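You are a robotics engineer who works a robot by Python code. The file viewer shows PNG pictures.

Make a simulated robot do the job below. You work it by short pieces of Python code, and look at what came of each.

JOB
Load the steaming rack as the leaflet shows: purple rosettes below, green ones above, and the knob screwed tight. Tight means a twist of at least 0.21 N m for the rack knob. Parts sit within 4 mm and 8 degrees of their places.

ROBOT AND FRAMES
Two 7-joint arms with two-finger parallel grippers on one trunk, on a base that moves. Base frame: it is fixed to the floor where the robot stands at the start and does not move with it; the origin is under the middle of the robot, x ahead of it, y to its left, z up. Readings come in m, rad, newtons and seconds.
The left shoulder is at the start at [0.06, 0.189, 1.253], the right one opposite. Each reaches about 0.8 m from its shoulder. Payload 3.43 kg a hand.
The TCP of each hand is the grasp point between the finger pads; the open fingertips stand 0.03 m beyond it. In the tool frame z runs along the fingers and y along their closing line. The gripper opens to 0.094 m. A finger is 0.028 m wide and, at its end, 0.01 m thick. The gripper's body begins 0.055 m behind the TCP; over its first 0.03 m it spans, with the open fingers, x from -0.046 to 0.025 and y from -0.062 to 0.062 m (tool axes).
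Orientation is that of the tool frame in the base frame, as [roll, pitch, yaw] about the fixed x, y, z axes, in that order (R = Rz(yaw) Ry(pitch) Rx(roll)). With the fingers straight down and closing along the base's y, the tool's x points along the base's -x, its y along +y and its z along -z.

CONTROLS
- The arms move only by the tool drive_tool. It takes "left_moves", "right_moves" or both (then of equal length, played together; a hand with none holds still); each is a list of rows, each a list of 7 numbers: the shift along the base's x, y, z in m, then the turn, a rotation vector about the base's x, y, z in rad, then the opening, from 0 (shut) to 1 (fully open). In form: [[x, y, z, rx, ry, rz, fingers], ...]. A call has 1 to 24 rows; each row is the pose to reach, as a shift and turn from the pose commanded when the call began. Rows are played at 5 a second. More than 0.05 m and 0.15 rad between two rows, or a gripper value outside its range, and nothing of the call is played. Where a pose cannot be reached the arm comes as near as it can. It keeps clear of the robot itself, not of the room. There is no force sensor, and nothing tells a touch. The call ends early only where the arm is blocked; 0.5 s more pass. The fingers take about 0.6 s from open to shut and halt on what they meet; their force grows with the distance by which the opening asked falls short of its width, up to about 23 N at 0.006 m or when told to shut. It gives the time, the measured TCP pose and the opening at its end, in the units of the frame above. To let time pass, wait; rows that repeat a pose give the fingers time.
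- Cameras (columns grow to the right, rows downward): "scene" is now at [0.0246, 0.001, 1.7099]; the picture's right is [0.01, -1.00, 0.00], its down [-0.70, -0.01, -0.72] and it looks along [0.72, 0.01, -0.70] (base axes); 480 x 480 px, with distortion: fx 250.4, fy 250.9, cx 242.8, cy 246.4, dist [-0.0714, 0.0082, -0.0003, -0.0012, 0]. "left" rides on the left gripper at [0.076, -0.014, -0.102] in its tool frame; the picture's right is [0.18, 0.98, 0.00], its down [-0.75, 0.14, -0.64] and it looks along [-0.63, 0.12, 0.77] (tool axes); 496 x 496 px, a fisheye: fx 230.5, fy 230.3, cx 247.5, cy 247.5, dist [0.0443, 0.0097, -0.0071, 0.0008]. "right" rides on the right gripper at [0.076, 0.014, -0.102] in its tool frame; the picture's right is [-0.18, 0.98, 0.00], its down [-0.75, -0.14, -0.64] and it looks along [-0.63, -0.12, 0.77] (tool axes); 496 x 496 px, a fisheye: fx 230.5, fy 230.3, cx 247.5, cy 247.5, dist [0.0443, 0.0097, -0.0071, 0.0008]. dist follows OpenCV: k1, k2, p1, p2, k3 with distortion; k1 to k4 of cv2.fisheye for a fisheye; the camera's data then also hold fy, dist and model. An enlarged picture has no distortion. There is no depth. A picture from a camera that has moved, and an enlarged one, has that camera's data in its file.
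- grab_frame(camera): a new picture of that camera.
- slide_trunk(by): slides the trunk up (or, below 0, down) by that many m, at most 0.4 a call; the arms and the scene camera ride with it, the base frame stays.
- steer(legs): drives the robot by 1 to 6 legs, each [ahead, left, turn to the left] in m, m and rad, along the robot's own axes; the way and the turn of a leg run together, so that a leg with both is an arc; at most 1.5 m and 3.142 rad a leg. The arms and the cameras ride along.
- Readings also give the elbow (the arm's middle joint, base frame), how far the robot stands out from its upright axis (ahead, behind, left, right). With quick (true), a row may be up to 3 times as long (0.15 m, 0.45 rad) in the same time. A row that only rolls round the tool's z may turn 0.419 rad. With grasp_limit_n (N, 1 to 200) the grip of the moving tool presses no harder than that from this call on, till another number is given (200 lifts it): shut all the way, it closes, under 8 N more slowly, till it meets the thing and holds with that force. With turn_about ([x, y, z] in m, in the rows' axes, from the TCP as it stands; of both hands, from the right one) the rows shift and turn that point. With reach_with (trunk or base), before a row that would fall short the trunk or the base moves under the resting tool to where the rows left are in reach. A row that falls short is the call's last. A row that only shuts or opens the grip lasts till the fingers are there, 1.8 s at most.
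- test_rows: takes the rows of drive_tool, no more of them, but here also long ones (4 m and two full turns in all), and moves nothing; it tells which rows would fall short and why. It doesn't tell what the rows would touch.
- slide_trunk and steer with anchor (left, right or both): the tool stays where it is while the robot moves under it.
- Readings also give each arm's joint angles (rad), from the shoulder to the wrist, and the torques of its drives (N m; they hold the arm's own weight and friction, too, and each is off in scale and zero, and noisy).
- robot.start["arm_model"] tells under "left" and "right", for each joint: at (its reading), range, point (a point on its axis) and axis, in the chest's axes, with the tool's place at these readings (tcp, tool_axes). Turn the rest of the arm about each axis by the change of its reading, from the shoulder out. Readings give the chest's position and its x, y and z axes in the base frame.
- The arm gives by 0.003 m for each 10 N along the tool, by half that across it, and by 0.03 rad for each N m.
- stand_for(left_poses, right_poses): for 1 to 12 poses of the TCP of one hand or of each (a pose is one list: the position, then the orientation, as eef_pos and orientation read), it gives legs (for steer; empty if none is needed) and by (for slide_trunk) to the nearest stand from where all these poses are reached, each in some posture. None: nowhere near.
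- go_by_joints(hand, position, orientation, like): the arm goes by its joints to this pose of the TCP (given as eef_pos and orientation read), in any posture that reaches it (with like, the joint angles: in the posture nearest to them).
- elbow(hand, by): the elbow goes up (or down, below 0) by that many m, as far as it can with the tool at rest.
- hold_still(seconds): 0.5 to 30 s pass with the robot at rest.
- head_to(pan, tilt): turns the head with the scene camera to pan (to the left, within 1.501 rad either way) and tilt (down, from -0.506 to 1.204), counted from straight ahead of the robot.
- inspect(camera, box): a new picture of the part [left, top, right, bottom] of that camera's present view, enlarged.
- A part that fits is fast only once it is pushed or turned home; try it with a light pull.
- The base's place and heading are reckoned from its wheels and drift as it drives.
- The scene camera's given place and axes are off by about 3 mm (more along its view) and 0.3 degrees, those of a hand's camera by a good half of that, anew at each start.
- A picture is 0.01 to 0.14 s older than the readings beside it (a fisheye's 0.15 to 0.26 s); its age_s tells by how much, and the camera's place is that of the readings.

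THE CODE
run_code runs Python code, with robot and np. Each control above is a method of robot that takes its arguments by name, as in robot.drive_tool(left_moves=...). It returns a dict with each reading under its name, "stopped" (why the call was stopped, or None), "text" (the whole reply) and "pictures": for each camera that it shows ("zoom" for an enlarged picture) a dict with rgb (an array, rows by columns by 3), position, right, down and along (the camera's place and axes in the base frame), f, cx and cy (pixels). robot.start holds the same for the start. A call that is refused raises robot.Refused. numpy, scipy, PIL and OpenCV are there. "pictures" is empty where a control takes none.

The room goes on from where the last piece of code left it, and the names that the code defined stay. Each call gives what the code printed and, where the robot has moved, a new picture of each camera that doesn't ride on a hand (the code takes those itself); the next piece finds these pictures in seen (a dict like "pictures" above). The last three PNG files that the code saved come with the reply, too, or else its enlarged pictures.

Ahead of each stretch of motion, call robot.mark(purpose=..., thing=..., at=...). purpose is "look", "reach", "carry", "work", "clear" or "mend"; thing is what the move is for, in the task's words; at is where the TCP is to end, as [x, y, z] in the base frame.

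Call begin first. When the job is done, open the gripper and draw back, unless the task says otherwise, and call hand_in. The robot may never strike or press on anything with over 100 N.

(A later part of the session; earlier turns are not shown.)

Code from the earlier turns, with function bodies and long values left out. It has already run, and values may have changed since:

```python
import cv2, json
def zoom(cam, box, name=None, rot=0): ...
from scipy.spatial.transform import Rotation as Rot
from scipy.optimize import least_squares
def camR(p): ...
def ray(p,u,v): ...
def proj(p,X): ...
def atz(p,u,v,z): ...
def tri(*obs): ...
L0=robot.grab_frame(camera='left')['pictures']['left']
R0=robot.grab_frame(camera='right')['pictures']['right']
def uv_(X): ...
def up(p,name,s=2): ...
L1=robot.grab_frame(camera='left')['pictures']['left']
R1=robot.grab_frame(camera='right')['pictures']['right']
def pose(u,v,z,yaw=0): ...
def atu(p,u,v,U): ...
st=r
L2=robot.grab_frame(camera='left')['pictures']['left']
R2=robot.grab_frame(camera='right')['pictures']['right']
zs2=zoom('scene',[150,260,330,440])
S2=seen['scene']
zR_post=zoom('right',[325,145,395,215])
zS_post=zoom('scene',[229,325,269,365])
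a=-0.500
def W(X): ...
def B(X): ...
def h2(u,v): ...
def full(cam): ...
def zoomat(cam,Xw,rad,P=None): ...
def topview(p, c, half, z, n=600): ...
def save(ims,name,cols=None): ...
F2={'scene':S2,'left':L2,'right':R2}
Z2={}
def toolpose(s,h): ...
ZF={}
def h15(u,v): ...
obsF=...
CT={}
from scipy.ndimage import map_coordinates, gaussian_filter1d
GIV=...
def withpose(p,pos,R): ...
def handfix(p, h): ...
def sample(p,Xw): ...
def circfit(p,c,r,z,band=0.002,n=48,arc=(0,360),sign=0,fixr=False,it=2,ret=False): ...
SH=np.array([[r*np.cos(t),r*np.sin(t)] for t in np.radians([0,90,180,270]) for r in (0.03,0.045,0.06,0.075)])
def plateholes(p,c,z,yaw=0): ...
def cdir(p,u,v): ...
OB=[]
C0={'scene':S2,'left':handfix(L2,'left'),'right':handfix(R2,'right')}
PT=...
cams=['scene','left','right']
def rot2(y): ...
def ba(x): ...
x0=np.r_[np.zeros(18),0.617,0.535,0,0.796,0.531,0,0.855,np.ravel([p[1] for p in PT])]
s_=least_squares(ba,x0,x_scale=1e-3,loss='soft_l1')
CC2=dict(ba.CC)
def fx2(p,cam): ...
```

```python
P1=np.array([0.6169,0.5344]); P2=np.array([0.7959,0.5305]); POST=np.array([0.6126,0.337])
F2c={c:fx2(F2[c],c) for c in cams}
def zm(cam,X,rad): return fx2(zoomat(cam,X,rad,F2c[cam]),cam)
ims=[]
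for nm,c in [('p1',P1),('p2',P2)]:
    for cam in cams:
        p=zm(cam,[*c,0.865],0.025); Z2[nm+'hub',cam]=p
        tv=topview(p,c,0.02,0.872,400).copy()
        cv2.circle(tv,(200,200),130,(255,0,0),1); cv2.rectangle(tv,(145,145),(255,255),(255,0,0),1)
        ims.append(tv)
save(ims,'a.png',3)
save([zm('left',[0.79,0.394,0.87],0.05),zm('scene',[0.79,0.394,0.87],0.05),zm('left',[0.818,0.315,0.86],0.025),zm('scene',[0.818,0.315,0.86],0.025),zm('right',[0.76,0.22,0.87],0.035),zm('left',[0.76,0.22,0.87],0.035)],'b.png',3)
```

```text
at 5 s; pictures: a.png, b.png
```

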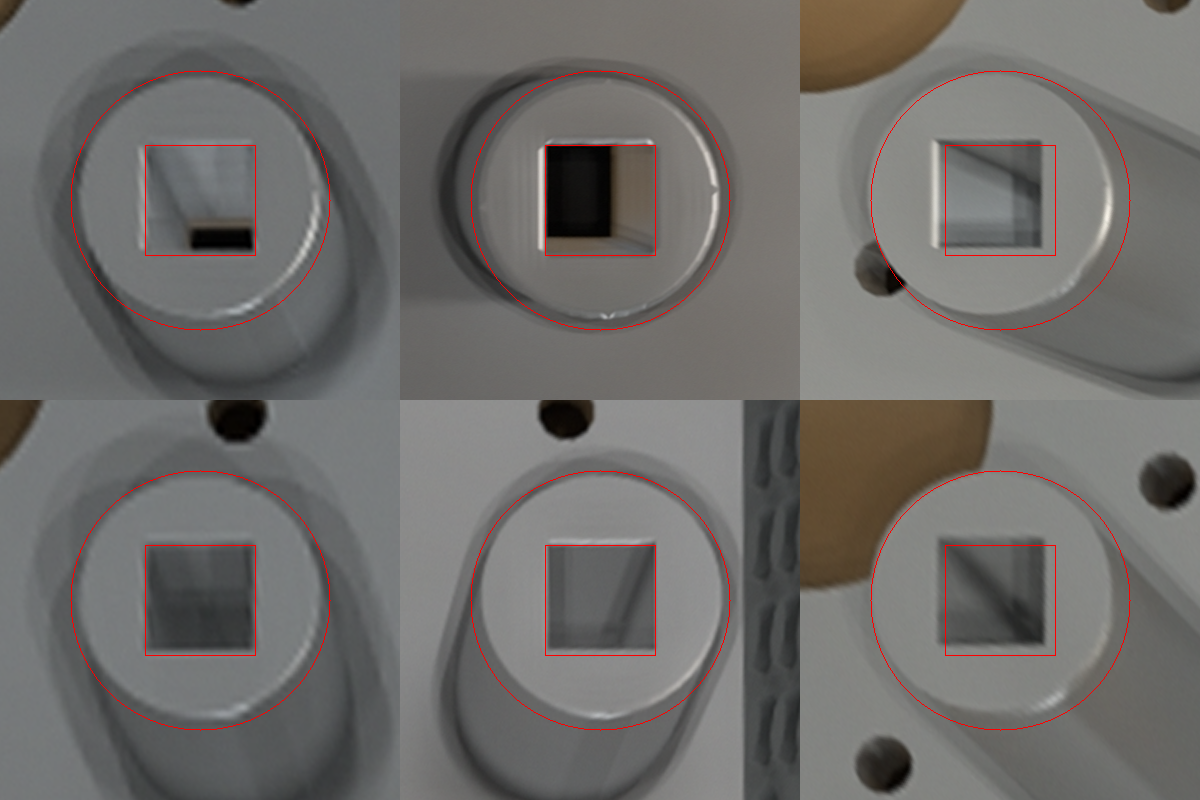

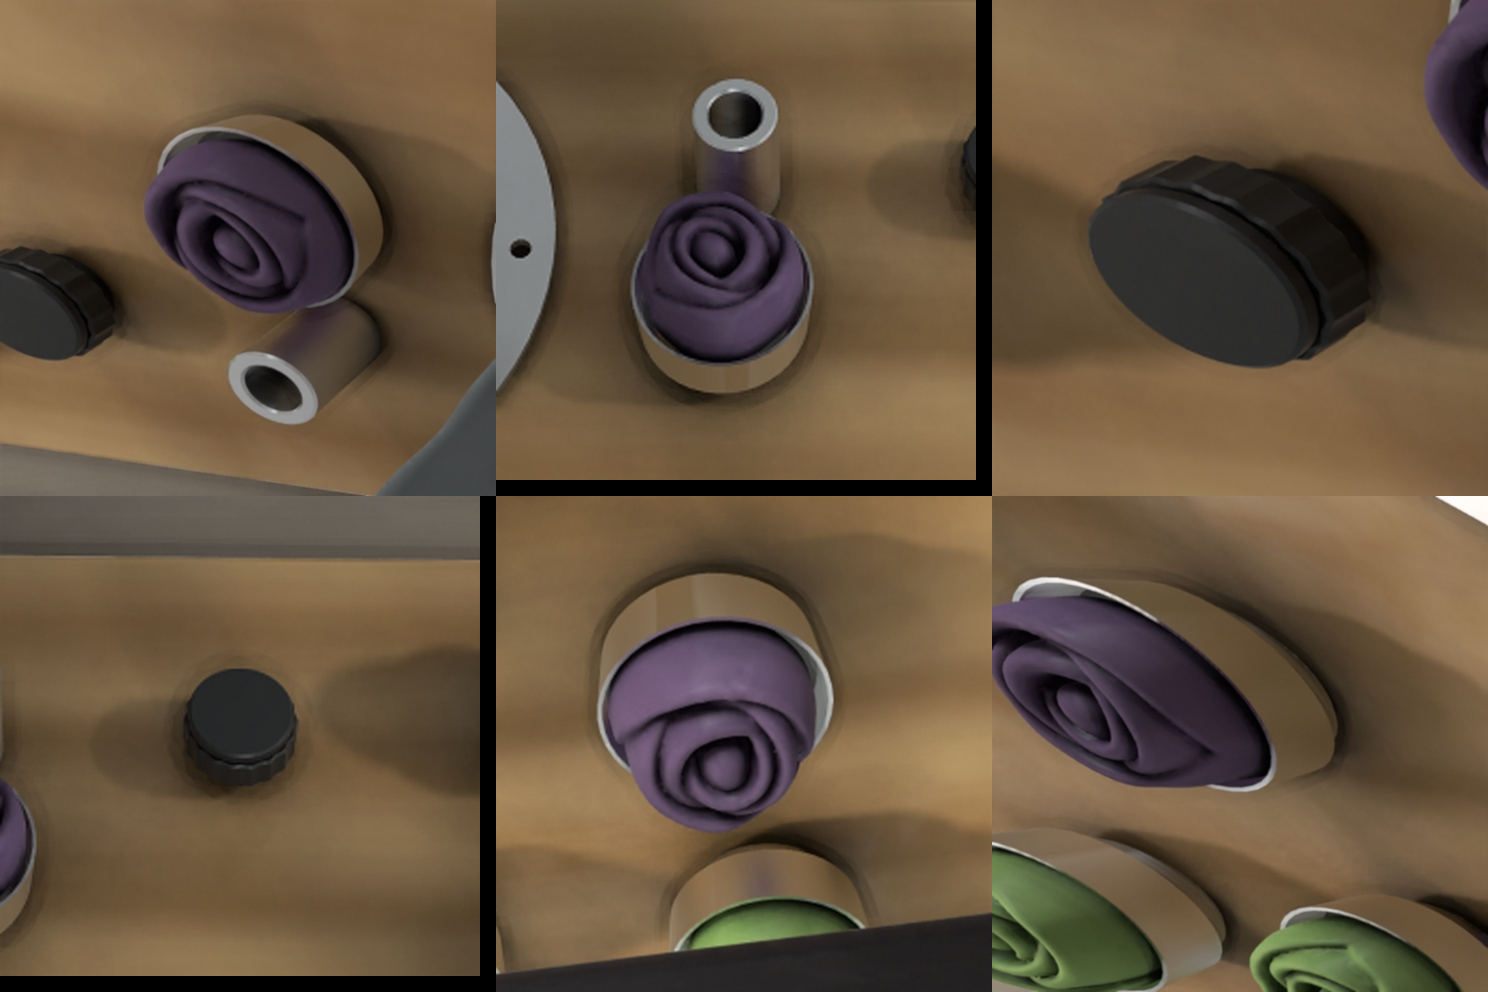

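```python
def grid(tv,half,r=None):
    tv=tv.copy(); n=tv.shape[0]; c=(n-1)/2; s=(n-1)/(2*half)
    cv2.drawMarker(tv,(int(round(c)),int(round(c))),(255,0,0),cv2.MARKER_CROSS,14,1)
    for rr in np.atleast_1d(r if r is not None else []): cv2.circle(tv,(int(round(c*16)),int(round(c*16))),int(rr*s*16),(255,0,0),1,cv2.LINE_AA,4)
    return tv
def gam(im,g=0.6): return np.clip((im/255.)**g*255,0,255).astype(np.uint8)
Lc,Sc,Rc_=F2c['left'],F2c['scene'],F2c['right']
zs2c=fx2(zs2,'scene')
print('spacer',[ (W(X),e) for X,e in [tri((Lc,*h2(192,416)),(zs2c,*h2(449,201)))]])
print('knob',[ (W(X),e) for X,e in [tri((Lc,*h2(126,393)),(zs2c,*h2(553,217)))]])
ROS={}
for n,ob in {'pA':[(Lc,187,358),(zs2c,441,253)],'pB':[(Rc_,551,507),(zs2c,699,288),(Lc,10,320)],'pC':[(Rc_,529,323),(zs2c,723,523)],'gA':[(Lc,40,401),(zs2c,677,192)]}.items():
    X,e=tri(*[(p,*h2(u,v)) for p,u,v in ob]); print(n,W(X),e); ROS[n]=W(X)
for n,(u,v) in {'pD':(435,441),'gB':(547,410),'gC':(402,335)}.items():
    ROS[n]=W(atz(Rc_,*h2(u,v),0.894)); print(n,ROS[n])
ROS['gD']=W(atz(zs2c,*h2(795,197),0.894)); print(ROS['gD'])
ims=[]
for n,cs in [('pB',['right','left','scene']),('pC',['right','scene']),('pA',['left','scene'])]:
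    for cam in cs:
        p=zm(cam,[*ROS[n][:2],0.875],0.038); Z2[n,cam]=p
        ims.append(grid(topview(p,ROS[n],0.04,0.872,400),0.04,0.025))
save(ims,'a.png',4)
```

```text
spacer [(array([0.8175, 0.394 , 0.89  ]), [0.0009, 0.0009])]
knob [(array([0.8169, 0.3143, 0.8697]), [0.0015, 0.0015])]
pA [0.7712 0.3984 0.8899] [0.0021, 0.0021]
pB [0.7461 0.211  0.8859] [0.0014, 0.0029, 0.0016]
pC [0.5783 0.2154 0.9016] [0.0006, 0.0006]
gA [0.8243 0.2199 0.8887] [0.0044, 0.0044]
pD [0.6568 0.134  0.894 ]
gB [0.6457 0.2185 0.894 ]
gC [0.5723 0.1336 0.894 ]
[0.8225 0.1312 0.894 ]
at 5 s; pictures: a.png
```

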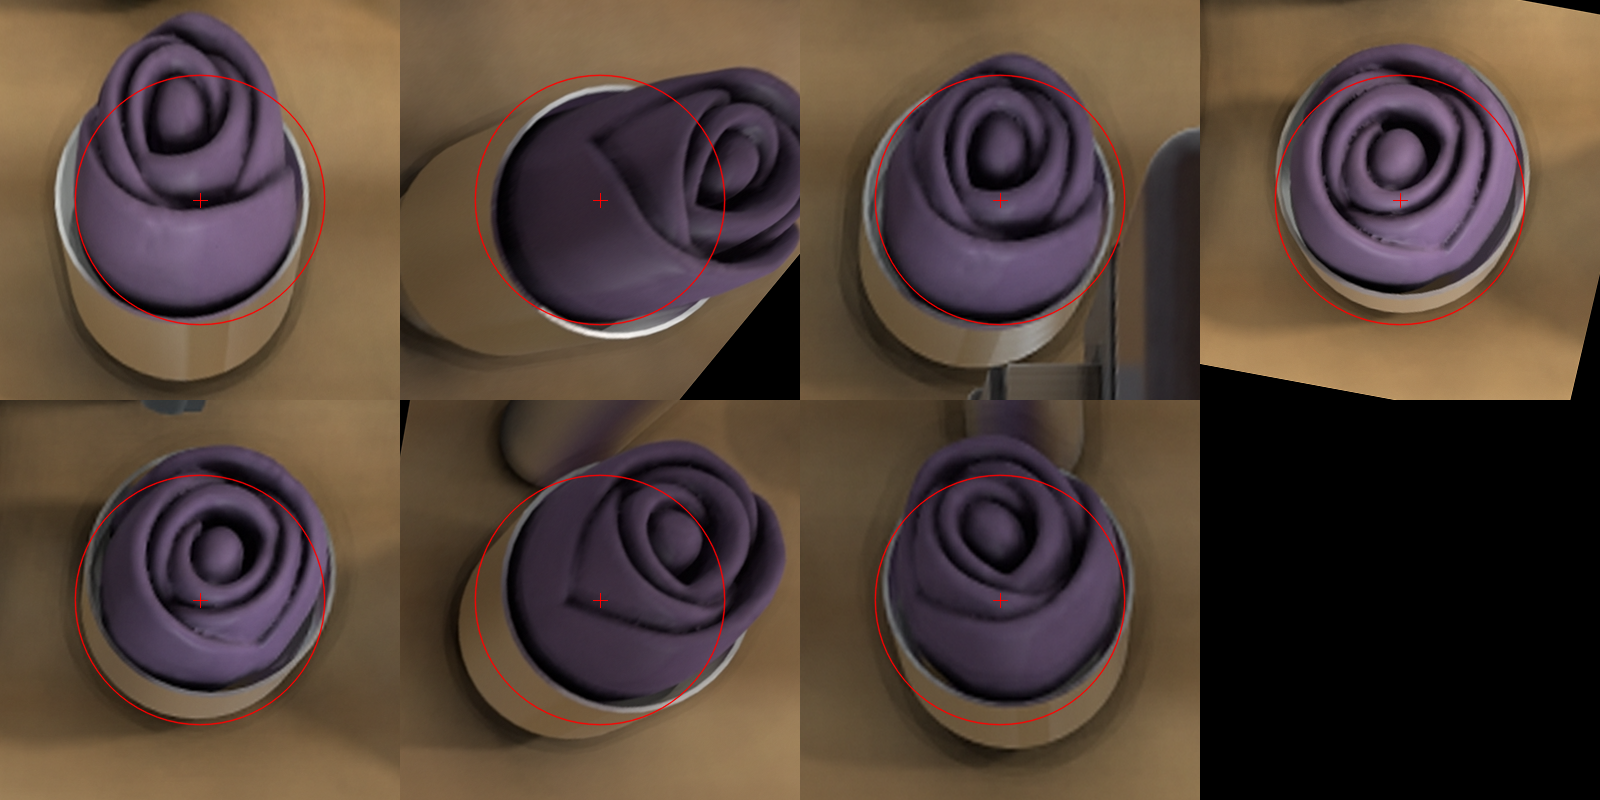

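```python
def Rtool(yaw): return Rot.from_euler('xyz',[np.pi,0,a+np.pi+yaw]).as_matrix()
def tool_from_cam(pos,Rc,h):
    Rt=Rc@CT[h][1].T; return pos-Rt@CT[h][0],Rt
CMD={}
for h in ['left','right']:
    t,Rt=tool_from_cam(*CC2[h],h)
    print(h,W(t),W(st[h+'_eef_pos']),Rot.from_matrix(Rt@Rtool(0).T).as_rotvec())
    CMD[h]=dict(p=W(t),yaw=0.0,g=1.0)
def curve(pts,blend):
    pts=[np.array(p,float) for p in pts]; out=[pts[0]]
    bl=list(blend) if hasattr(blend,'__len__') else [blend]*len(pts)
    for i in range(1,len(pts)-1):
        A,C,D=pts[i-1],pts[i],pts[i+1]; la=np.linalg.norm(C-A); lb=np.linalg.norm(D-C)
        b=bl[i-1]; ba_=min(b,la*(1 if i==1 else 0.5)); bb=min(b,lb*(1 if i==len(pts)-2 else 0.5))
        s=C+(A-C)/max(la,1e-9)*ba_; e=C+(D-C)/max(lb,1e-9)*bb
        for t in np.linspace(0,1,21): out.append((1-t)**2*s+2*t*(1-t)*C+t*t*e)
    out.append(pts[-1]); out=np.array(out); L=np.r_[0,np.cumsum(np.linalg.norm(np.diff(out,axis=0),axis=1))]
    return out,L
def sm(x): x=np.clip(x,0,1); return x*x*(3-2*x)
def plan(h,pts,yaw=None,g=None,v=0.04,blend=0.04,yr=(0,1),gr=(0,1),n=None,ramp=0.3,c=None):
    c=c or CMD[h]; out,L=curve([c['p']]+list(pts),blend); tot=L[-1]
    y0=c['yaw']; y1=y0 if yaw is None else yaw; g0=c['g']; g1=g0 if g is None else g
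    N=n or 2
    while True:
        t=np.linspace(0,1,2001); vel=np.minimum(1,np.minimum(t,1-t)/ramp+0.08); s=np.cumsum(vel); s=(s-s[0])/(s[-1]-s[0])
        f=np.interp(np.arange(0,N+1)/N,t,s)
        P=np.stack([np.interp(f*tot,L,out[:,k]) for k in range(3)],1)
        Y=y0+(y1-y0)*np.clip((f-yr[0])/(yr[1]-yr[0]),0,1); G=g0+(g1-g0)*np.clip((f-gr[0])/(gr[1]-gr[0]),0,1)
        if n or (np.diff(f).max()*tot<=v and np.abs(np.diff(Y)).max()<=0.145): break
        N+=1
    return [(P[i],Y[i],G[i]) for i in range(1,N+1)]
def rows_of(h,tr):
    c=CMD[h]; return [[*map(float,B(p-c['p'])),0.,0.,float(y-c['yaw']),float(np.clip(g,0,1))] for p,y,g in tr]
LOG=[]
def run(left=None,right=None,test=False,**kw):
    global st
    tr={k:list(v) for k,v in (('left',left),('right',right)) if v}
    N=max(len(v) for v in tr.values())
    for v in tr.values(): v+= [v[-1]]*(N-len(v))
    if test:
        r=robot.test_rows(**{h+'_moves':rows_of(h,v[:24]) for h,v in tr.items()}); print(N,'rows;',r['text']); return r
    for i in range(0,N,24):
        r=robot.drive_tool(**{h+'_moves':rows_of(h,v[i:i+24]) for h,v in tr.items()},**kw); st=r; LOG.append(r)
        for h,v in tr.items():
            p,y,g=v[i:i+24][-1]; CMD[h]=dict(p=np.array(p),yaw=y,g=g)
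        if r['stopped']: print('STOPPED',r['stopped']); print(r['text']); break
    for h in tr:
        t,R=toolpose(r,h)
        print(h,'cmd',CMD[h]['p'],round(np.degrees(CMD[h]['yaw']),1),'read-cmd mm',np.round((W(t)-CMD[h]['p'])*1000,1),'rot',np.round(np.degrees(W(Rot.from_matrix(R@Rtool(CMD[h]['yaw']).T).as_rotvec())),2),'w',r[h+'_gripper_width'],'tq',r[h+'_joint torques'],'j',r[h+'_joint angles'])
    return r
def mark(purpose,thing,p): robot.mark(purpose=purpose,thing=thing,at=[float(x) for x in B(p)])
def G(w): return w/0.094
tr=plan('left',[[*P1,0.975],[*P1,0.925]],g=G(0.046),blend=0.05)
run(left=tr,test=True)
mark('reach','lower rack plate',[*P1,0.893])
r=run(left=tr)
print(r['text'])
L3=full('left'); up(L3,'a.png')
```

```text
left [0.707  0.6027 1.0546] [0.7075 0.6041 1.055 ] [-0.0041  0.0045  0.0011]
right [0.5594 0.1988 1.0773] [0.5598 0.199  1.0774] [ 0.0001  0.0046 -0.0022]
7 rows; every row is in reach
left cmd [0.6169 0.5344 0.925 ] 0.0 read-cmd mm [1.5 1.4 1.1] rot [0.15 0.   0.08] w 0.0463 tq [-1.06, -8.79, -5.83, -1.57, 0.06, 0.16, -0.02] j [-0.024, 0.621, 0.635, 1.806, -0.024, 0.079, 0.052]
time: 7.2
left_eef_pos: [0.7996, 0.1737, 0.9261]
left_orientation: [3.139, 0.0, 2.643]
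left_gripper_width: 0.0463
left_joint angles: [-0.024, 0.621, 0.635, 1.806, -0.024, 0.079, 0.052]
left_joint torques: [-1.06, -8.79, -5.83, -1.57, 0.06, 0.16, -0.02]
left_elbow: [0.751, 0.2034, 1.4003]
right_eef_pos: [0.5874, -0.0942, 1.0768]
right_orientation: [-3.139, -0.003, 2.644]
right_gripper_width: 0.0938
right_joint angles: [-0.131, -0.035, 0.675, 2.1, 0.0, 0.401, 0.133]
right_joint torques: [-0.3, -5.91, -6.97, -3.45, -0.05, 0.02, 0.0]
right_elbow: [0.4564, -0.0449, 1.5159]
left joints allow a turn about the tool's z of: [5.76, -5.76]
trunk travel left (down, up): [-0.825, 0.165]
robot x, y, heading: [0.3889, 0.1919, -0.505]
stands out: [0.418, 0.236, 0.267, 0.262]
chest position: [0.388, 0.1915, 1.2517]
chest axes: [[0.8781, -0.4784, -0.0013], [0.4784, 0.8781, -0.0001], [0.0012, -0.0006, 1.0]]
head pan, tilt: [0.007, 0.768]
at 7 s; pictures: scene, a.png
```

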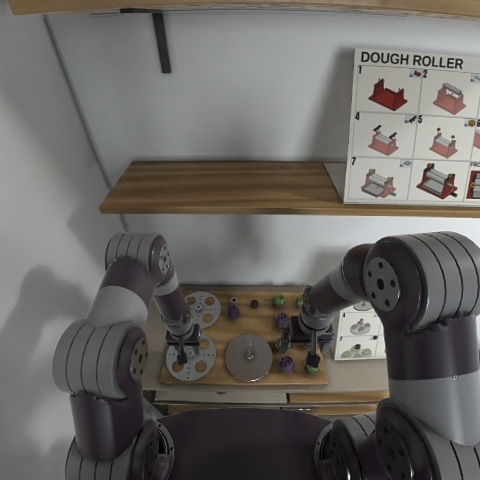

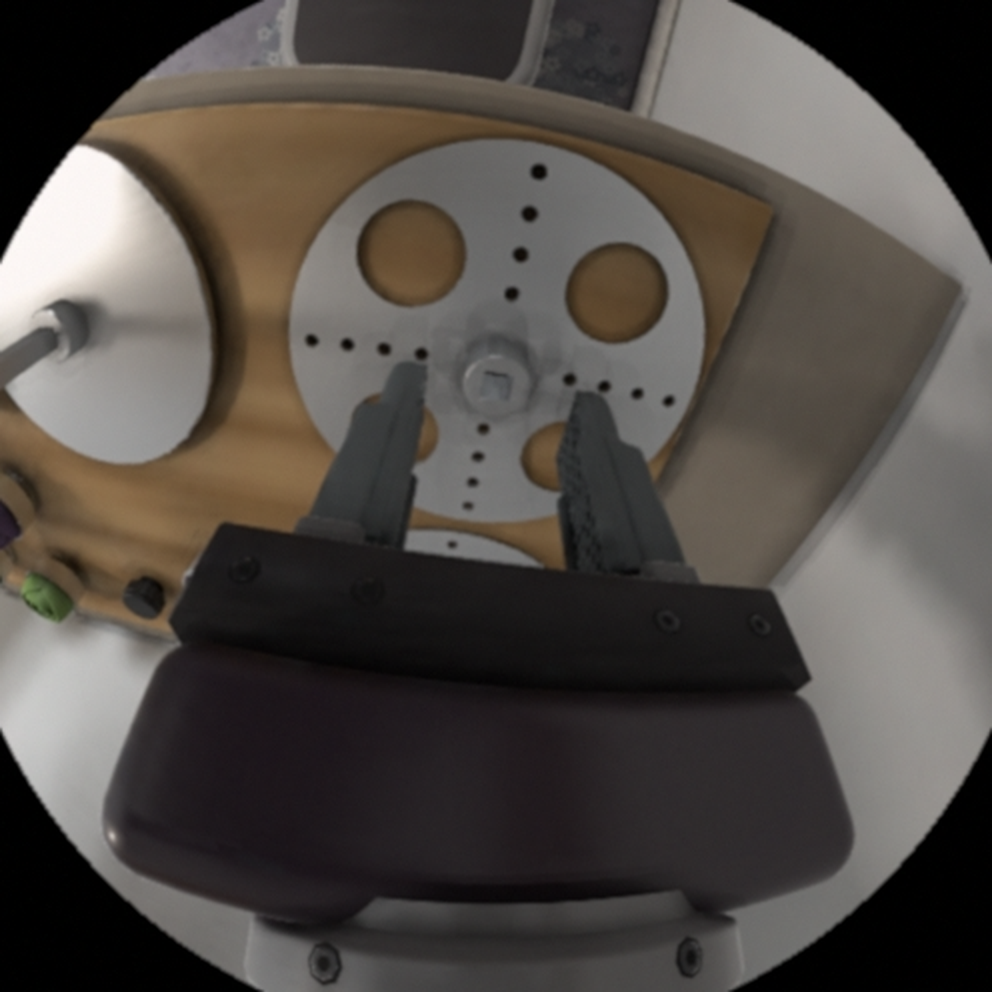

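```python
def camfromtool(h,p=None,yaw=None):
    p=CMD[h]['p'] if p is None else p; yaw=CMD[h]['yaw'] if yaw is None else yaw
    R=Rtool(yaw); return B(p)+R@CT[h][0], R@CT[h][1]
def holerays(cam,pose,c,z,yaw=0,rad=0.088):
    P=withpose(full(cam),*pose); p=withpose(zoomat(cam,[c[0],c[1],z],rad,P),*pose)
    o=plateholes(p,c,z,yaw); holerays.p=p
    return [(k,cdir(p,*px)) for k,px,_,_ in o]
def locate(pose,obs,sp=0.003,sr=0.006):
    # obs: list of (Xwork, camera dir)
    def f(x):
        R=Rot.from_rotvec(x[3:]).as_matrix()@pose[1]; t=pose[0]+x[:3]
        return np.r_[np.concatenate([np.cross(B(X)-t,R@d) for X,d in obs])/0.0002,x[:3]/sp,x[3:]/sr]
    s=least_squares(f,np.zeros(6),x_scale=1e-3,loss='soft_l1'); locate.rms=np.sqrt(np.mean(s.fun[:-6]**2))*0.2
    return pose[0]+s.x[:3],Rot.from_rotvec(s.x[3:]).as_matrix()@pose[1]
def hp(c,z,yaw,k): return np.r_[np.array(c[:2])+rot2(yaw)@SH[k],z]
def report(h,pose):
    t,Rt=tool_from_cam(*pose,h); print(h,'tool in map',W(t),'minus cmd mm',np.round((W(t)-CMD[h]['p'])*1000,1),'rot deg',np.round(np.degrees(W(Rot.from_matrix(Rt@Rtool(CMD[h]['yaw']).T).as_rotvec())),2)); return W(t)
pose_=camfromtool('left'); o=holerays('left',pose_,P1,0.8546); print(len(o))
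pose_=locate(pose_,[(hp(P1,0.8546,-0.0015,k),d) for k,d in o]); print(locate.rms); tL=report('left',pose_)
g=handfix(L3,'left'); report('left',(g['position'],camR(g)))
```

```text
12
0.020854340174228256
left tool in map [0.6159 0.5341 0.9248] minus cmd mm [-1.  -0.3 -0.2] rot deg [-0.25 -0.11  0.19]
left tool in map [0.6166 0.536  0.9261] minus cmd mm [-0.3  1.6  1.1] rot deg [ 0.03  0.06 -0.01]
at 7 s; pictures: 085_zoom.png
```

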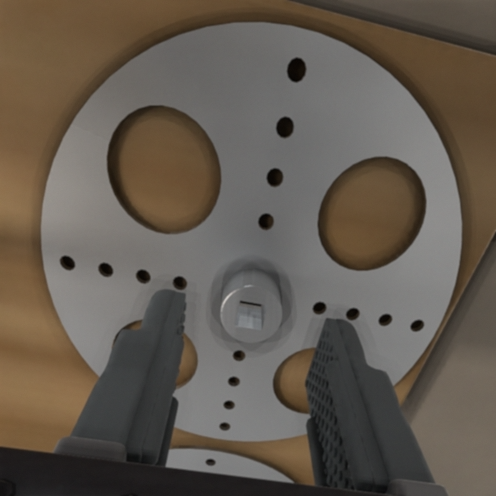

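```python
def sync(h,t): CMD[h]['p']=np.array(t)
def grip(h,w,n=1,**kw):
    c=CMD[h]; return run(**{h:[(c['p'],c['yaw'],G(w))]*n},**kw)
sync('left',tL)
mark('reach','lower rack plate',[*P1,0.893])
run(left=plan('left',[[*P1,0.893]],v=0.015))
r=grip('left',0,grasp_limit_n=200)
pose_=camfromtool('left'); o=holerays('left',pose_,P1,0.8546); print(len(o))
pose_=locate(pose_,[(hp(P1,0.8546,-0.0015,k),d) for k,d in o]); print(locate.rms); tL=report('left',pose_)
up(full('left'),'a.png')
```

```text
left cmd [0.6169 0.5344 0.893 ] 0.0 read-cmd mm [1.6 2.9 1.1] rot [0.15 0.   0.08] w 0.0463 tq [-1.16, -9.25, -5.03, -1.31, 0.07, 0.05, 0.03] j [-0.024, 0.719, 0.66, 1.728, -0.047, 0.033, 0.073]
left cmd [0.6169 0.5344 0.893 ] 0.0 read-cmd mm [1.3 2.9 0.9] rot [0.15 0.11 0.08] w 0.0232 tq [-1.25, -9.04, -5.49, -1.6, -0.01, 0.17, 0.12] j [-0.024, 0.721, 0.66, 1.728, -0.045, 0.033, 0.072]
13
0.024587436350673637
left tool in map [0.6163 0.5347 0.8939] minus cmd mm [-0.6  0.3  0.9] rot deg [-0.28 -0.07  0.2 ]
at 9 s; pictures: scene, a.png
```

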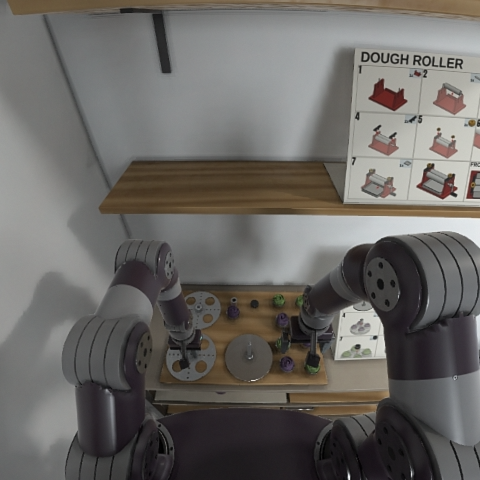

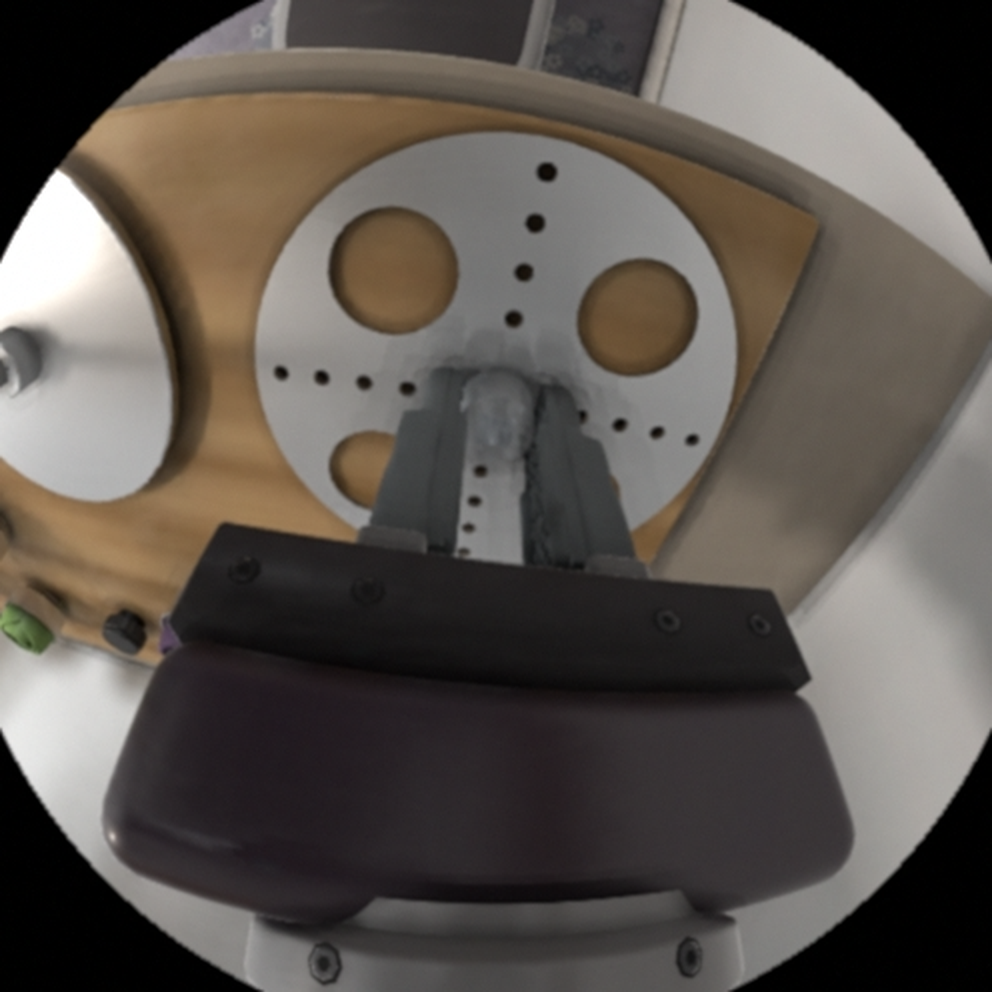

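```python
# measure the remaining cups first, while the right camera still has its calibrated pose
ZR=0.8775
def cupfit(p,c,z=ZR,it=3):
    # match a ring template of the bright outer rim edge
    c=np.array(c[:2],float); best=None
    t=np.radians(np.arange(0,360,6.)); D=np.stack([np.cos(t),np.sin(t)],1)
    n=401; half=0.04; tv=cv2.GaussianBlur(topview(p,c,half,z,n).astype(np.float32),(0,0),1.0); s=2*half/(n-1)
    def val(cc,r):
        P=cc+D*r-c; return np.stack([map_coordinates(tv[...,k],[(half-P[:,0])/s,(half-P[:,1])/s],order=1) for k in range(3)],1)
    def score(cc):
        o=val(cc,0.0255); i=val(cc,0.0245); ii=val(cc,0.0234)
        sat=lambda v:(v.max(1)-v.min(1))/(v.max(1)+10)
        warm=lambda v:(v[:,0]-v[:,2])/(v.sum(1)+30)
        return np.clip(warm(o)-warm(i),-0.02,0.1).sum()+np.clip((i.sum(1)-ii.sum(1))/(i.sum(1)+ii.sum(1)+30),-0.02,0.1).sum()*0.5
    cc=c.copy()
    for st_,k in [(0.0008,11),(0.0002,5),(0.00005,4)]:
        cand=[cc+st_*np.array([i,j]) for i in range(-k,k+1) for j in range(-k,k+1)]
        cc=cand[int(np.argmax([score(x) for x in cand]))]
    return cc,score(cc)
CUP={}; ims=[]
for n,cs in [('pA',['scene']),('pB',['right','scene']),('pC',['right','scene']),('pD',['right']),('gA',['scene']),('gB',['right']),('gC',['right'])]:
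    es=[]
    for cam in cs:
        p=Z2.get((n,cam)) or zm(cam,[*ROS[n][:2],0.875],0.038)
        c,sc=cupfit(p,ROS[n]); es.append(c); print(n,cam,c,round(sc,2)); ims.append(grid(topview(p,c,0.035,ZR,300),0.035,0.025))
    CUP[n]=np.mean(es,0)
save(ims,'a.png',5)
sync('left',tL)
mark('carry','lower rack plate',[*POST,0.922])
tl=plan('left',[[*tL[:2],1.04],[POST[0]-0.0006,POST[1]+0.0003,1.04],[POST[0]-0.0006,POST[1]+0.0003,1.024]],blend=[0.07,0.015],v=0.035)
trr=plan('right',[[*CUP['pD'],1.06]],v=0.025,g=G(0.066))
run(left=tl,right=trr,test=True)
run(left=tl,right=trr)
save([full('left'),full('right')],'b.png')
```

```text
pA scene [0.7715 0.3963] 7.34
pB right [0.7421 0.2145] 7.05
pB scene [0.7421 0.2141] 6.89
pC right [0.5819 0.2147] 7.98
pC scene [0.5819 0.2143] 7.98
pD right [0.6625 0.1356] 6.76
gA scene [0.826  0.2195] 6.62
gB right [0.65  0.222] 6.86
gC right [0.5752 0.1339] 7.73
13 rows; every row is in reach
left cmd [0.612  0.3373 1.024 ] 0.0 read-cmd mm [ 2.1  2.9 -0.8] rot [0.15 0.11 0.08] w 0.0232 tq [-1.41, -9.59, -6.93, -3.88, 0.1, 0.08, 0.0] j [-0.588, 0.478, 0.461, 1.765, -0.003, 0.44, 0.592]
right cmd [0.6625 0.1356 1.06  ] 0.0 read-cmd mm [1.2 0.5 0.2] rot [0.03 0.29 0.08] w 0.0654 tq [-0.44, -9.87, -8.36, -3.83, -0.05, 0.05, 0.05] j [0.082, 0.283, 0.59, 1.733, -0.002, 0.538, -0.082]
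at 12 s; pictures: scene, a.png, b.png
```

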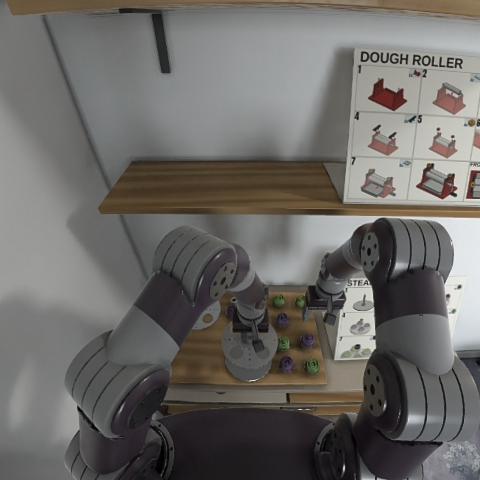

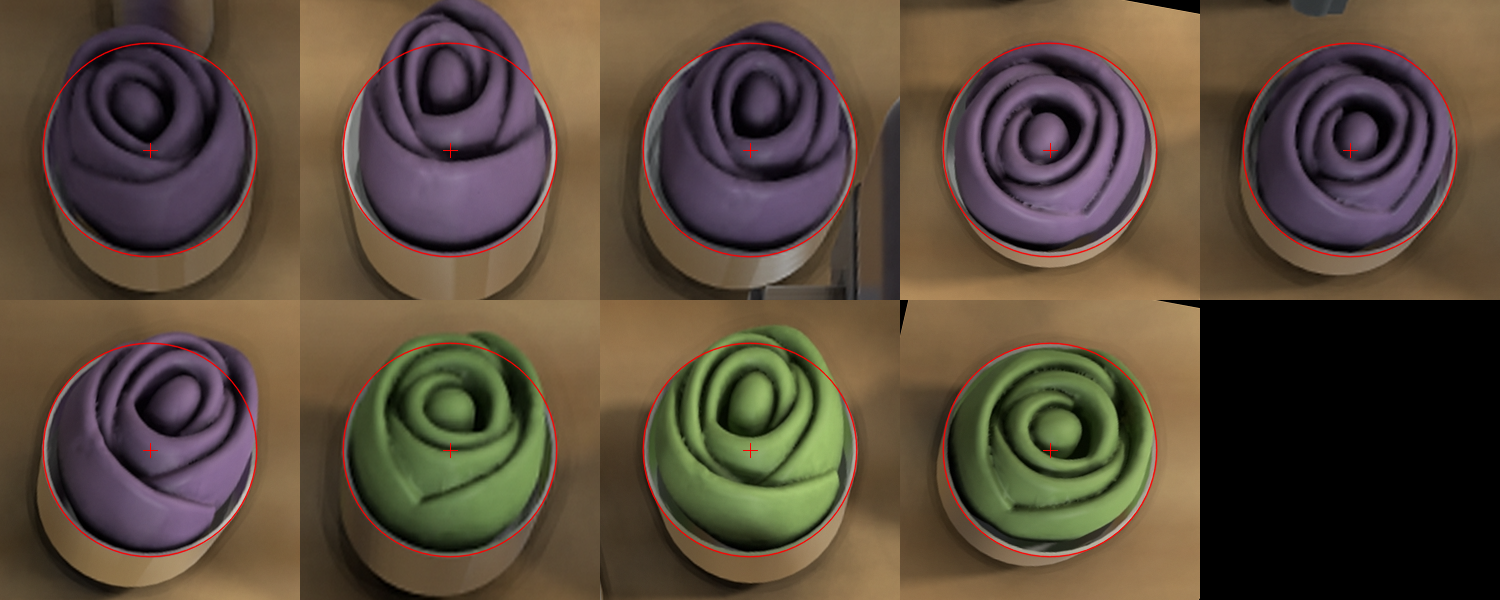

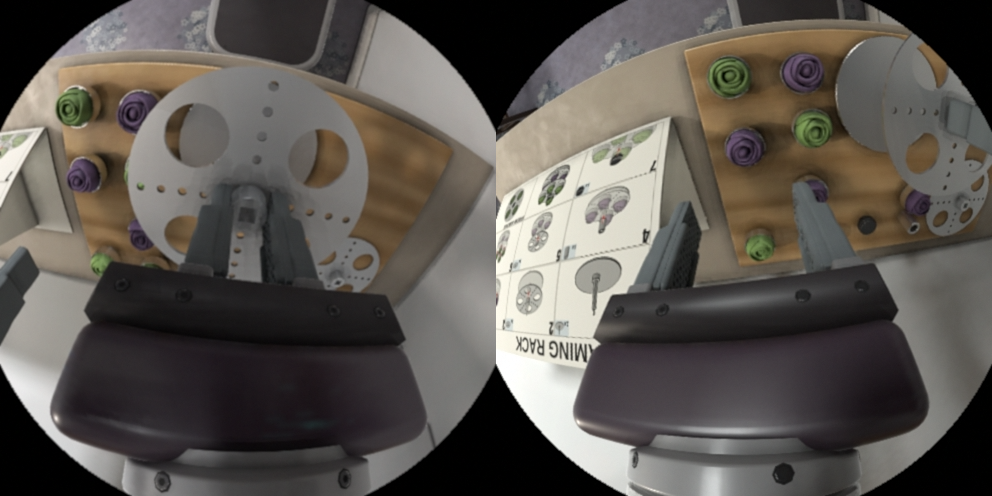

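```python
def cuprays(cam,pose,names,show=None):
    P=withpose(full(cam),*pose); o=[]
    for n in names:
        p=withpose(zoomat(cam,[*CUP[n],ZR],0.036,P),*pose); c,sc=cupfit(p,CUP[n])
        print(' ',cam,n,np.round((c-CUP[n])*1000,1),round(sc,1),end=';')
        if show is not None: show.append(grid(topview(p,c,0.035,ZR,250),0.035,0.025))
        if sc>4.5: o.append((np.r_[CUP[n],ZR],cdir(p,*proj(p,B([*c,ZR]))[0])))
    print(); return o
ims=[]
poseS=CC2['scene']; print(seen['scene']['position'],S2['position'])
oS=cuprays('scene',poseS,['pB','pC','pD','gA','gB','gC'],ims)
o=holerays('scene',poseS,P2,0.8546); print(len(o)); oS+=[(hp(P2,0.8546,-0.0011,k),d) for k,d in o]
poseS=locate(poseS,oS,0.001,0.002); print('scene',locate.rms,W(poseS[0]-CC2['scene'][0]))
poseR=camfromtool('right'); oR=cuprays('right',poseR,['pC','pD','gB','gC'],ims)
o=holerays('right',poseR,P2,0.8546); print(len(o)); oR+=[(hp(P2,0.8546,-0.0011,k),d) for k,d in o]
poseR=locate(poseR,oR); print(locate.rms); report('right',poseR)
poseL=camfromtool('left'); oL=cuprays('left',poseL,['pD','gC'],ims)
o=holerays('left',poseL,P2,0.8546); print(len(o)); oL+=[(hp(P2,0.8546,-0.0011,k),d) for k,d in o]
poseL=locate(poseL,oL,0.002,0.003); print(locate.rms); report('left',poseL)
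save(ims,'a.png',6)
zt=1.024-0.0393
ims=[]; PV={}
for cam,po in [('scene',poseS),('left',poseL),('right',poseR)]:
    p=withpose(zoomat(cam,[*POST,zt],0.09,withpose(full(cam),*po)),*po); PV[cam]=p
    print(cam,circfit(p,POST,0.085,zt,band=0.004,n=120))
    for k in range(4):
        t=np.radians(45+90*k); cc=0.055*np.array([np.cos(t),np.sin(t)])
        r=circfit(p,POST+cc,0.02,zt,band=0.003)
        if r and r[2]>0.4: print('   hole',k,r[0]-cc,r[1:])
    ims.append(grid(topview(p,POST,0.1,zt,500),0.1,0.085))
save(ims,'b.png')
```

```text
[0.4082 0.1803 1.7099] [0.4067 0.181  1.7099]
  scene pB [-0.1  0.4] 7.1;  scene pC [-0.2  0.3] 8.0;  scene pD [-0.8 -0.8] 7.5;  scene gA [-0.1  0.7] 6.6;  scene gB [-0.8 -1.3] 5.3;  scene gC [-0.6 -1.2] 8.0;
6
scene 0.323070997122896 [ 0.001   0.0005 -0.0022]
  right pC [1.1 2.5] 8.2;  right pD [0.8 1.1] 8.6;  right gB [0.9 1. ] 7.7;  right gC [1.  0.8] 8.7;
11
0.21169085931635606
right tool in map [0.6623 0.1347 1.0592] minus cmd mm [-0.2 -0.9 -0.8] rot deg [-0.09  0.19 -0.02]
  left pD [-2.2  0.6] 6.9;  left gC [-1.9  0.7] 6.8;
10
0.05930543149968703
left tool in map [0.6129 0.3372 1.0233] minus cmd mm [ 0.9 -0.1 -0.7] rot deg [-0.22 -0.08  0.24]
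scene (array([0.6132, 0.3371]), np.float64(0.08435724883602656), np.float64(0.65))
   hole 0 [0.6127 0.3368] (np.float64(0.01977408524607418), np.float64(0.4583333333333333))
   hole 1 [0.6138 0.3366] (np.float64(0.019943158130224233), np.float64(0.8125))
   hole 2 [0.6137 0.3376] (np.float64(0.01997342678232538), np.float64(0.7291666666666666))
left (array([0.6134, 0.337 ]), np.float64(0.0842605941679784), np.float64(0.725))
   hole 1 [0.6139 0.3364] (np.float64(0.019896194487897288), np.float64(0.8125))
   hole 2 [0.6138 0.3376] (np.float64(0.01984523615811506), np.float64(0.7083333333333334))
   hole 3 [0.6126 0.3376] (np.float64(0.019954311979769816), np.float64(0.6666666666666666))
right (array([0.6133, 0.3375]), np.float64(0.08454443373690267), np.float64(0.425))
   hole 0 [0.6129 0.337 ] (np.float64(0.01995067509776536), np.float64(0.5625))
   hole 2 [0.6138 0.3379] (np.float64(0.01996230275127045), np.float64(0.9166666666666666))
   hole 3 [0.6129 0.3379] (np.float64(0.019895594692770704), np.float64(0.7708333333333334))
at 12 s; pictures: a.png, b.png
```

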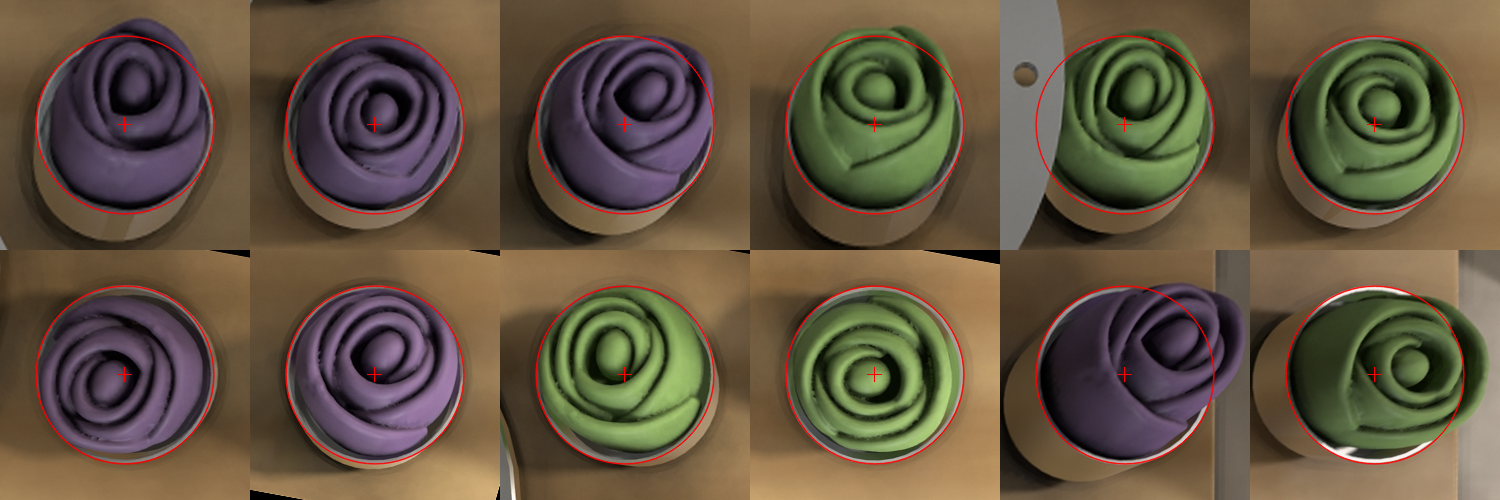

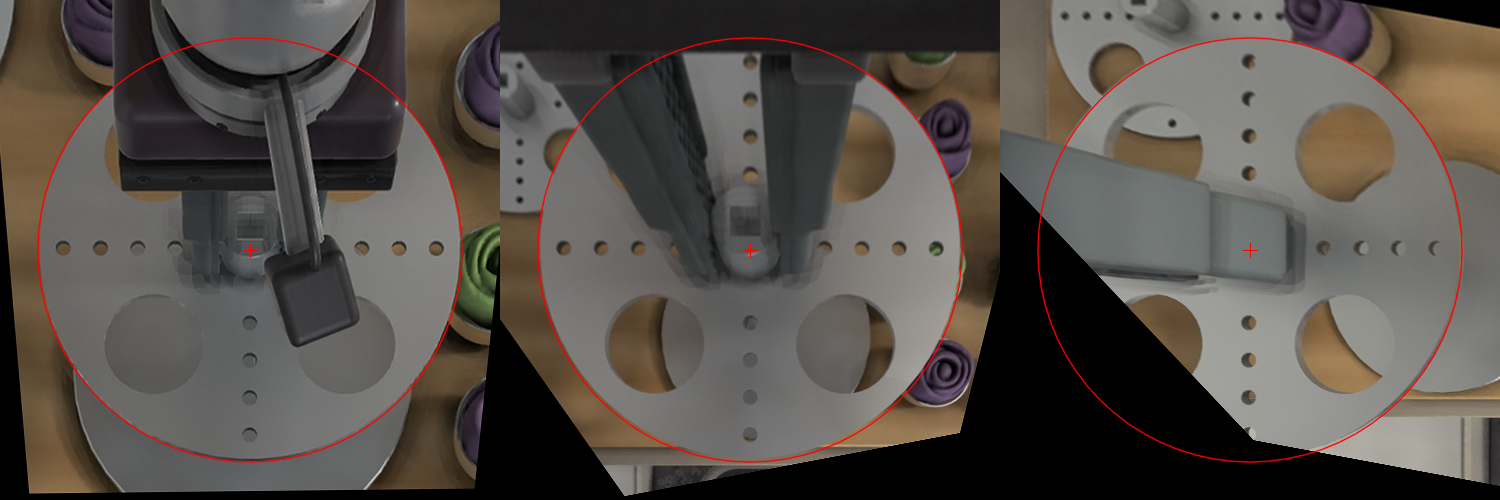

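```python
sync('left',[0.6129,0.3373,1.0233])
tgt=np.array([POST[0]-0.0004,POST[1]+0.0001])
r=run(left=plan('left',[[*tgt,1.017],[*tgt,0.98]],v=0.008,blend=0.004))
def inhand_plate(h,off=0.0393):
    po=camfromtool(h); c=CMD[h]['p']; z=c[2]-off
    o=holerays(h,po,c[:2],z)
    if len(o)<5: print('few holes',len(o)); return
    p2=locate(po,[(hp(c,z,0,k),d) for k,d in o],0.01,0.05); print(len(o),'holes; hand relative to nominal hold:'); report(h,p2)
inhand_plate('left')
save([full('left'),full('right'),zoomat('left',[*POST,0.955],0.03,withpose(full('left'),*camfromtool('left')))],'a.png')
```

```text
left cmd [0.6122 0.3371 0.98  ] 0.0 read-cmd mm [3.  1.9 0.2] rot [0.15 0.11 0.08] w 0.0232 tq [-0.94, -9.63, -6.93, -3.22, 0.0, 0.05, 0.06] j [-0.586, 0.581, 0.504, 1.712, -0.003, 0.344, 0.592]
11 holes; hand relative to nominal hold:
left tool in map [0.6116 0.3374 0.9799] minus cmd mm [-0.6  0.3 -0.1] rot deg [-0.35  0.1   0.26]
at 14 s; pictures: scene, a.png
```

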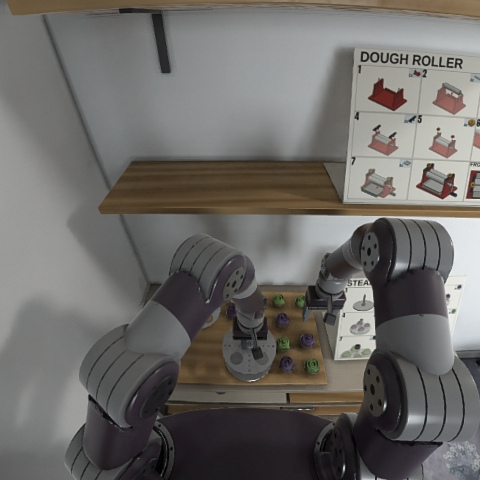

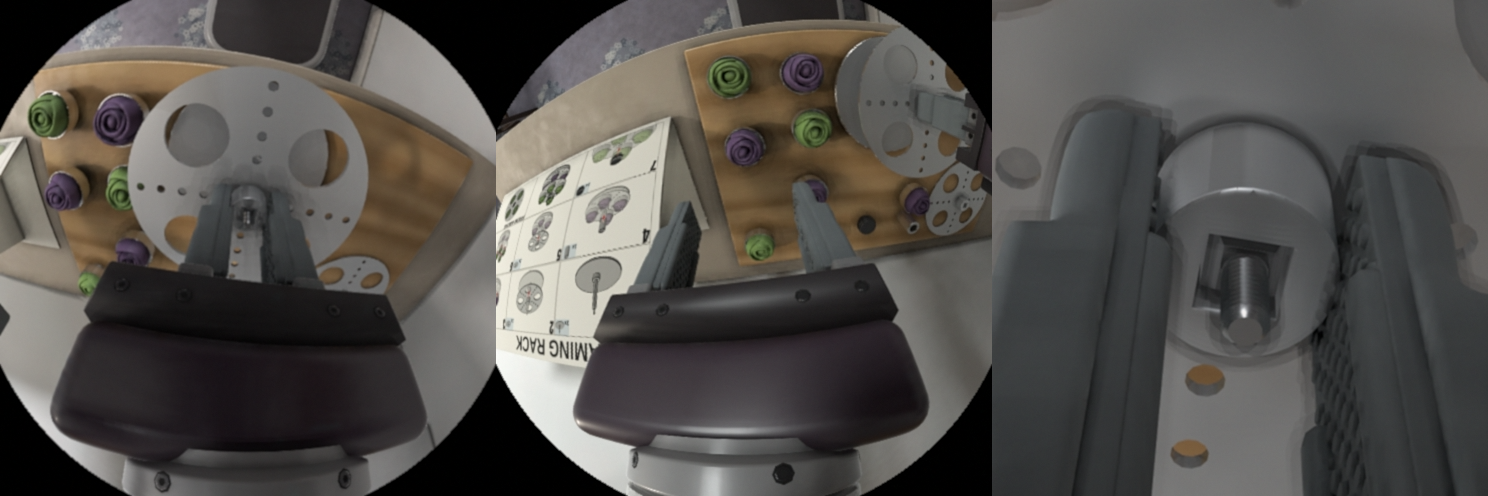

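```python
mark('carry','lower rack plate',[*tgt,0.921])
r=run(left=plan('left',[[*tgt,0.921]],v=0.014))
inhand_plate('left')
ok=abs(W(r['left_eef_pos'])[2]-0.921)<0.003
if ok:
    mark('clear','lower rack plate',[0.70,0.53,1.03])
    grip('left',0.042)
    tl=plan('left',[[*tgt,1.04],[0.70,0.53,1.03]],blend=0.035,g=G(0.066),gr=(0.4,1))
    run(left=tl)
    Rn=withpose(full('right'),*poseR); Sn=withpose(seen['scene'],*poseS)
    za=withpose(zoom('scene',[320,260,400,340]),*poseS); zb_=withpose(zoom('scene',[215,315,290,390]),*poseS)
    save([za,zb_,Rn],'a.png')
```

```text
left cmd [0.6122 0.3371 0.921 ] 0.0 read-cmd mm [3.7 3.3 0.9] rot [0.15 0.11 0.08] w 0.0232 tq [-1.44, -10.68, -6.22, -2.2, -0.03, 0.02, 0.07] j [-0.588, 0.738, 0.546, 1.613, -0.005, 0.244, 0.595]
11 holes; hand relative to nominal hold:
left tool in map [0.612  0.3373 0.921 ] minus cmd mm [-0.2  0.2 -0. ] rot deg [-0.31  0.66  0.25]
left cmd [0.6122 0.3371 0.921 ] 0.0 read-cmd mm [ 1.4  2.1 -0.6] rot [0.26 0.11 0.08] w 0.042 tq [-0.96, -10.25, -6.29, -2.46, 0.09, 0.1, -0.03] j [-0.588, 0.742, 0.546, 1.611, -0.005, 0.244, 0.595]
left cmd [0.7  0.53 1.03] 0.0 read-cmd mm [ 1.9  2.4 -0.3] rot [-0.03  0.11 -0.03] w 0.065 tq [-1.65, -9.92, -6.56, -4.16, -0.03, 0.07, 0.14] j [-0.028, 0.524, 0.435, 1.667, 0.0, 0.518, 0.026]
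at 19 s; pictures: scene, a.png
```

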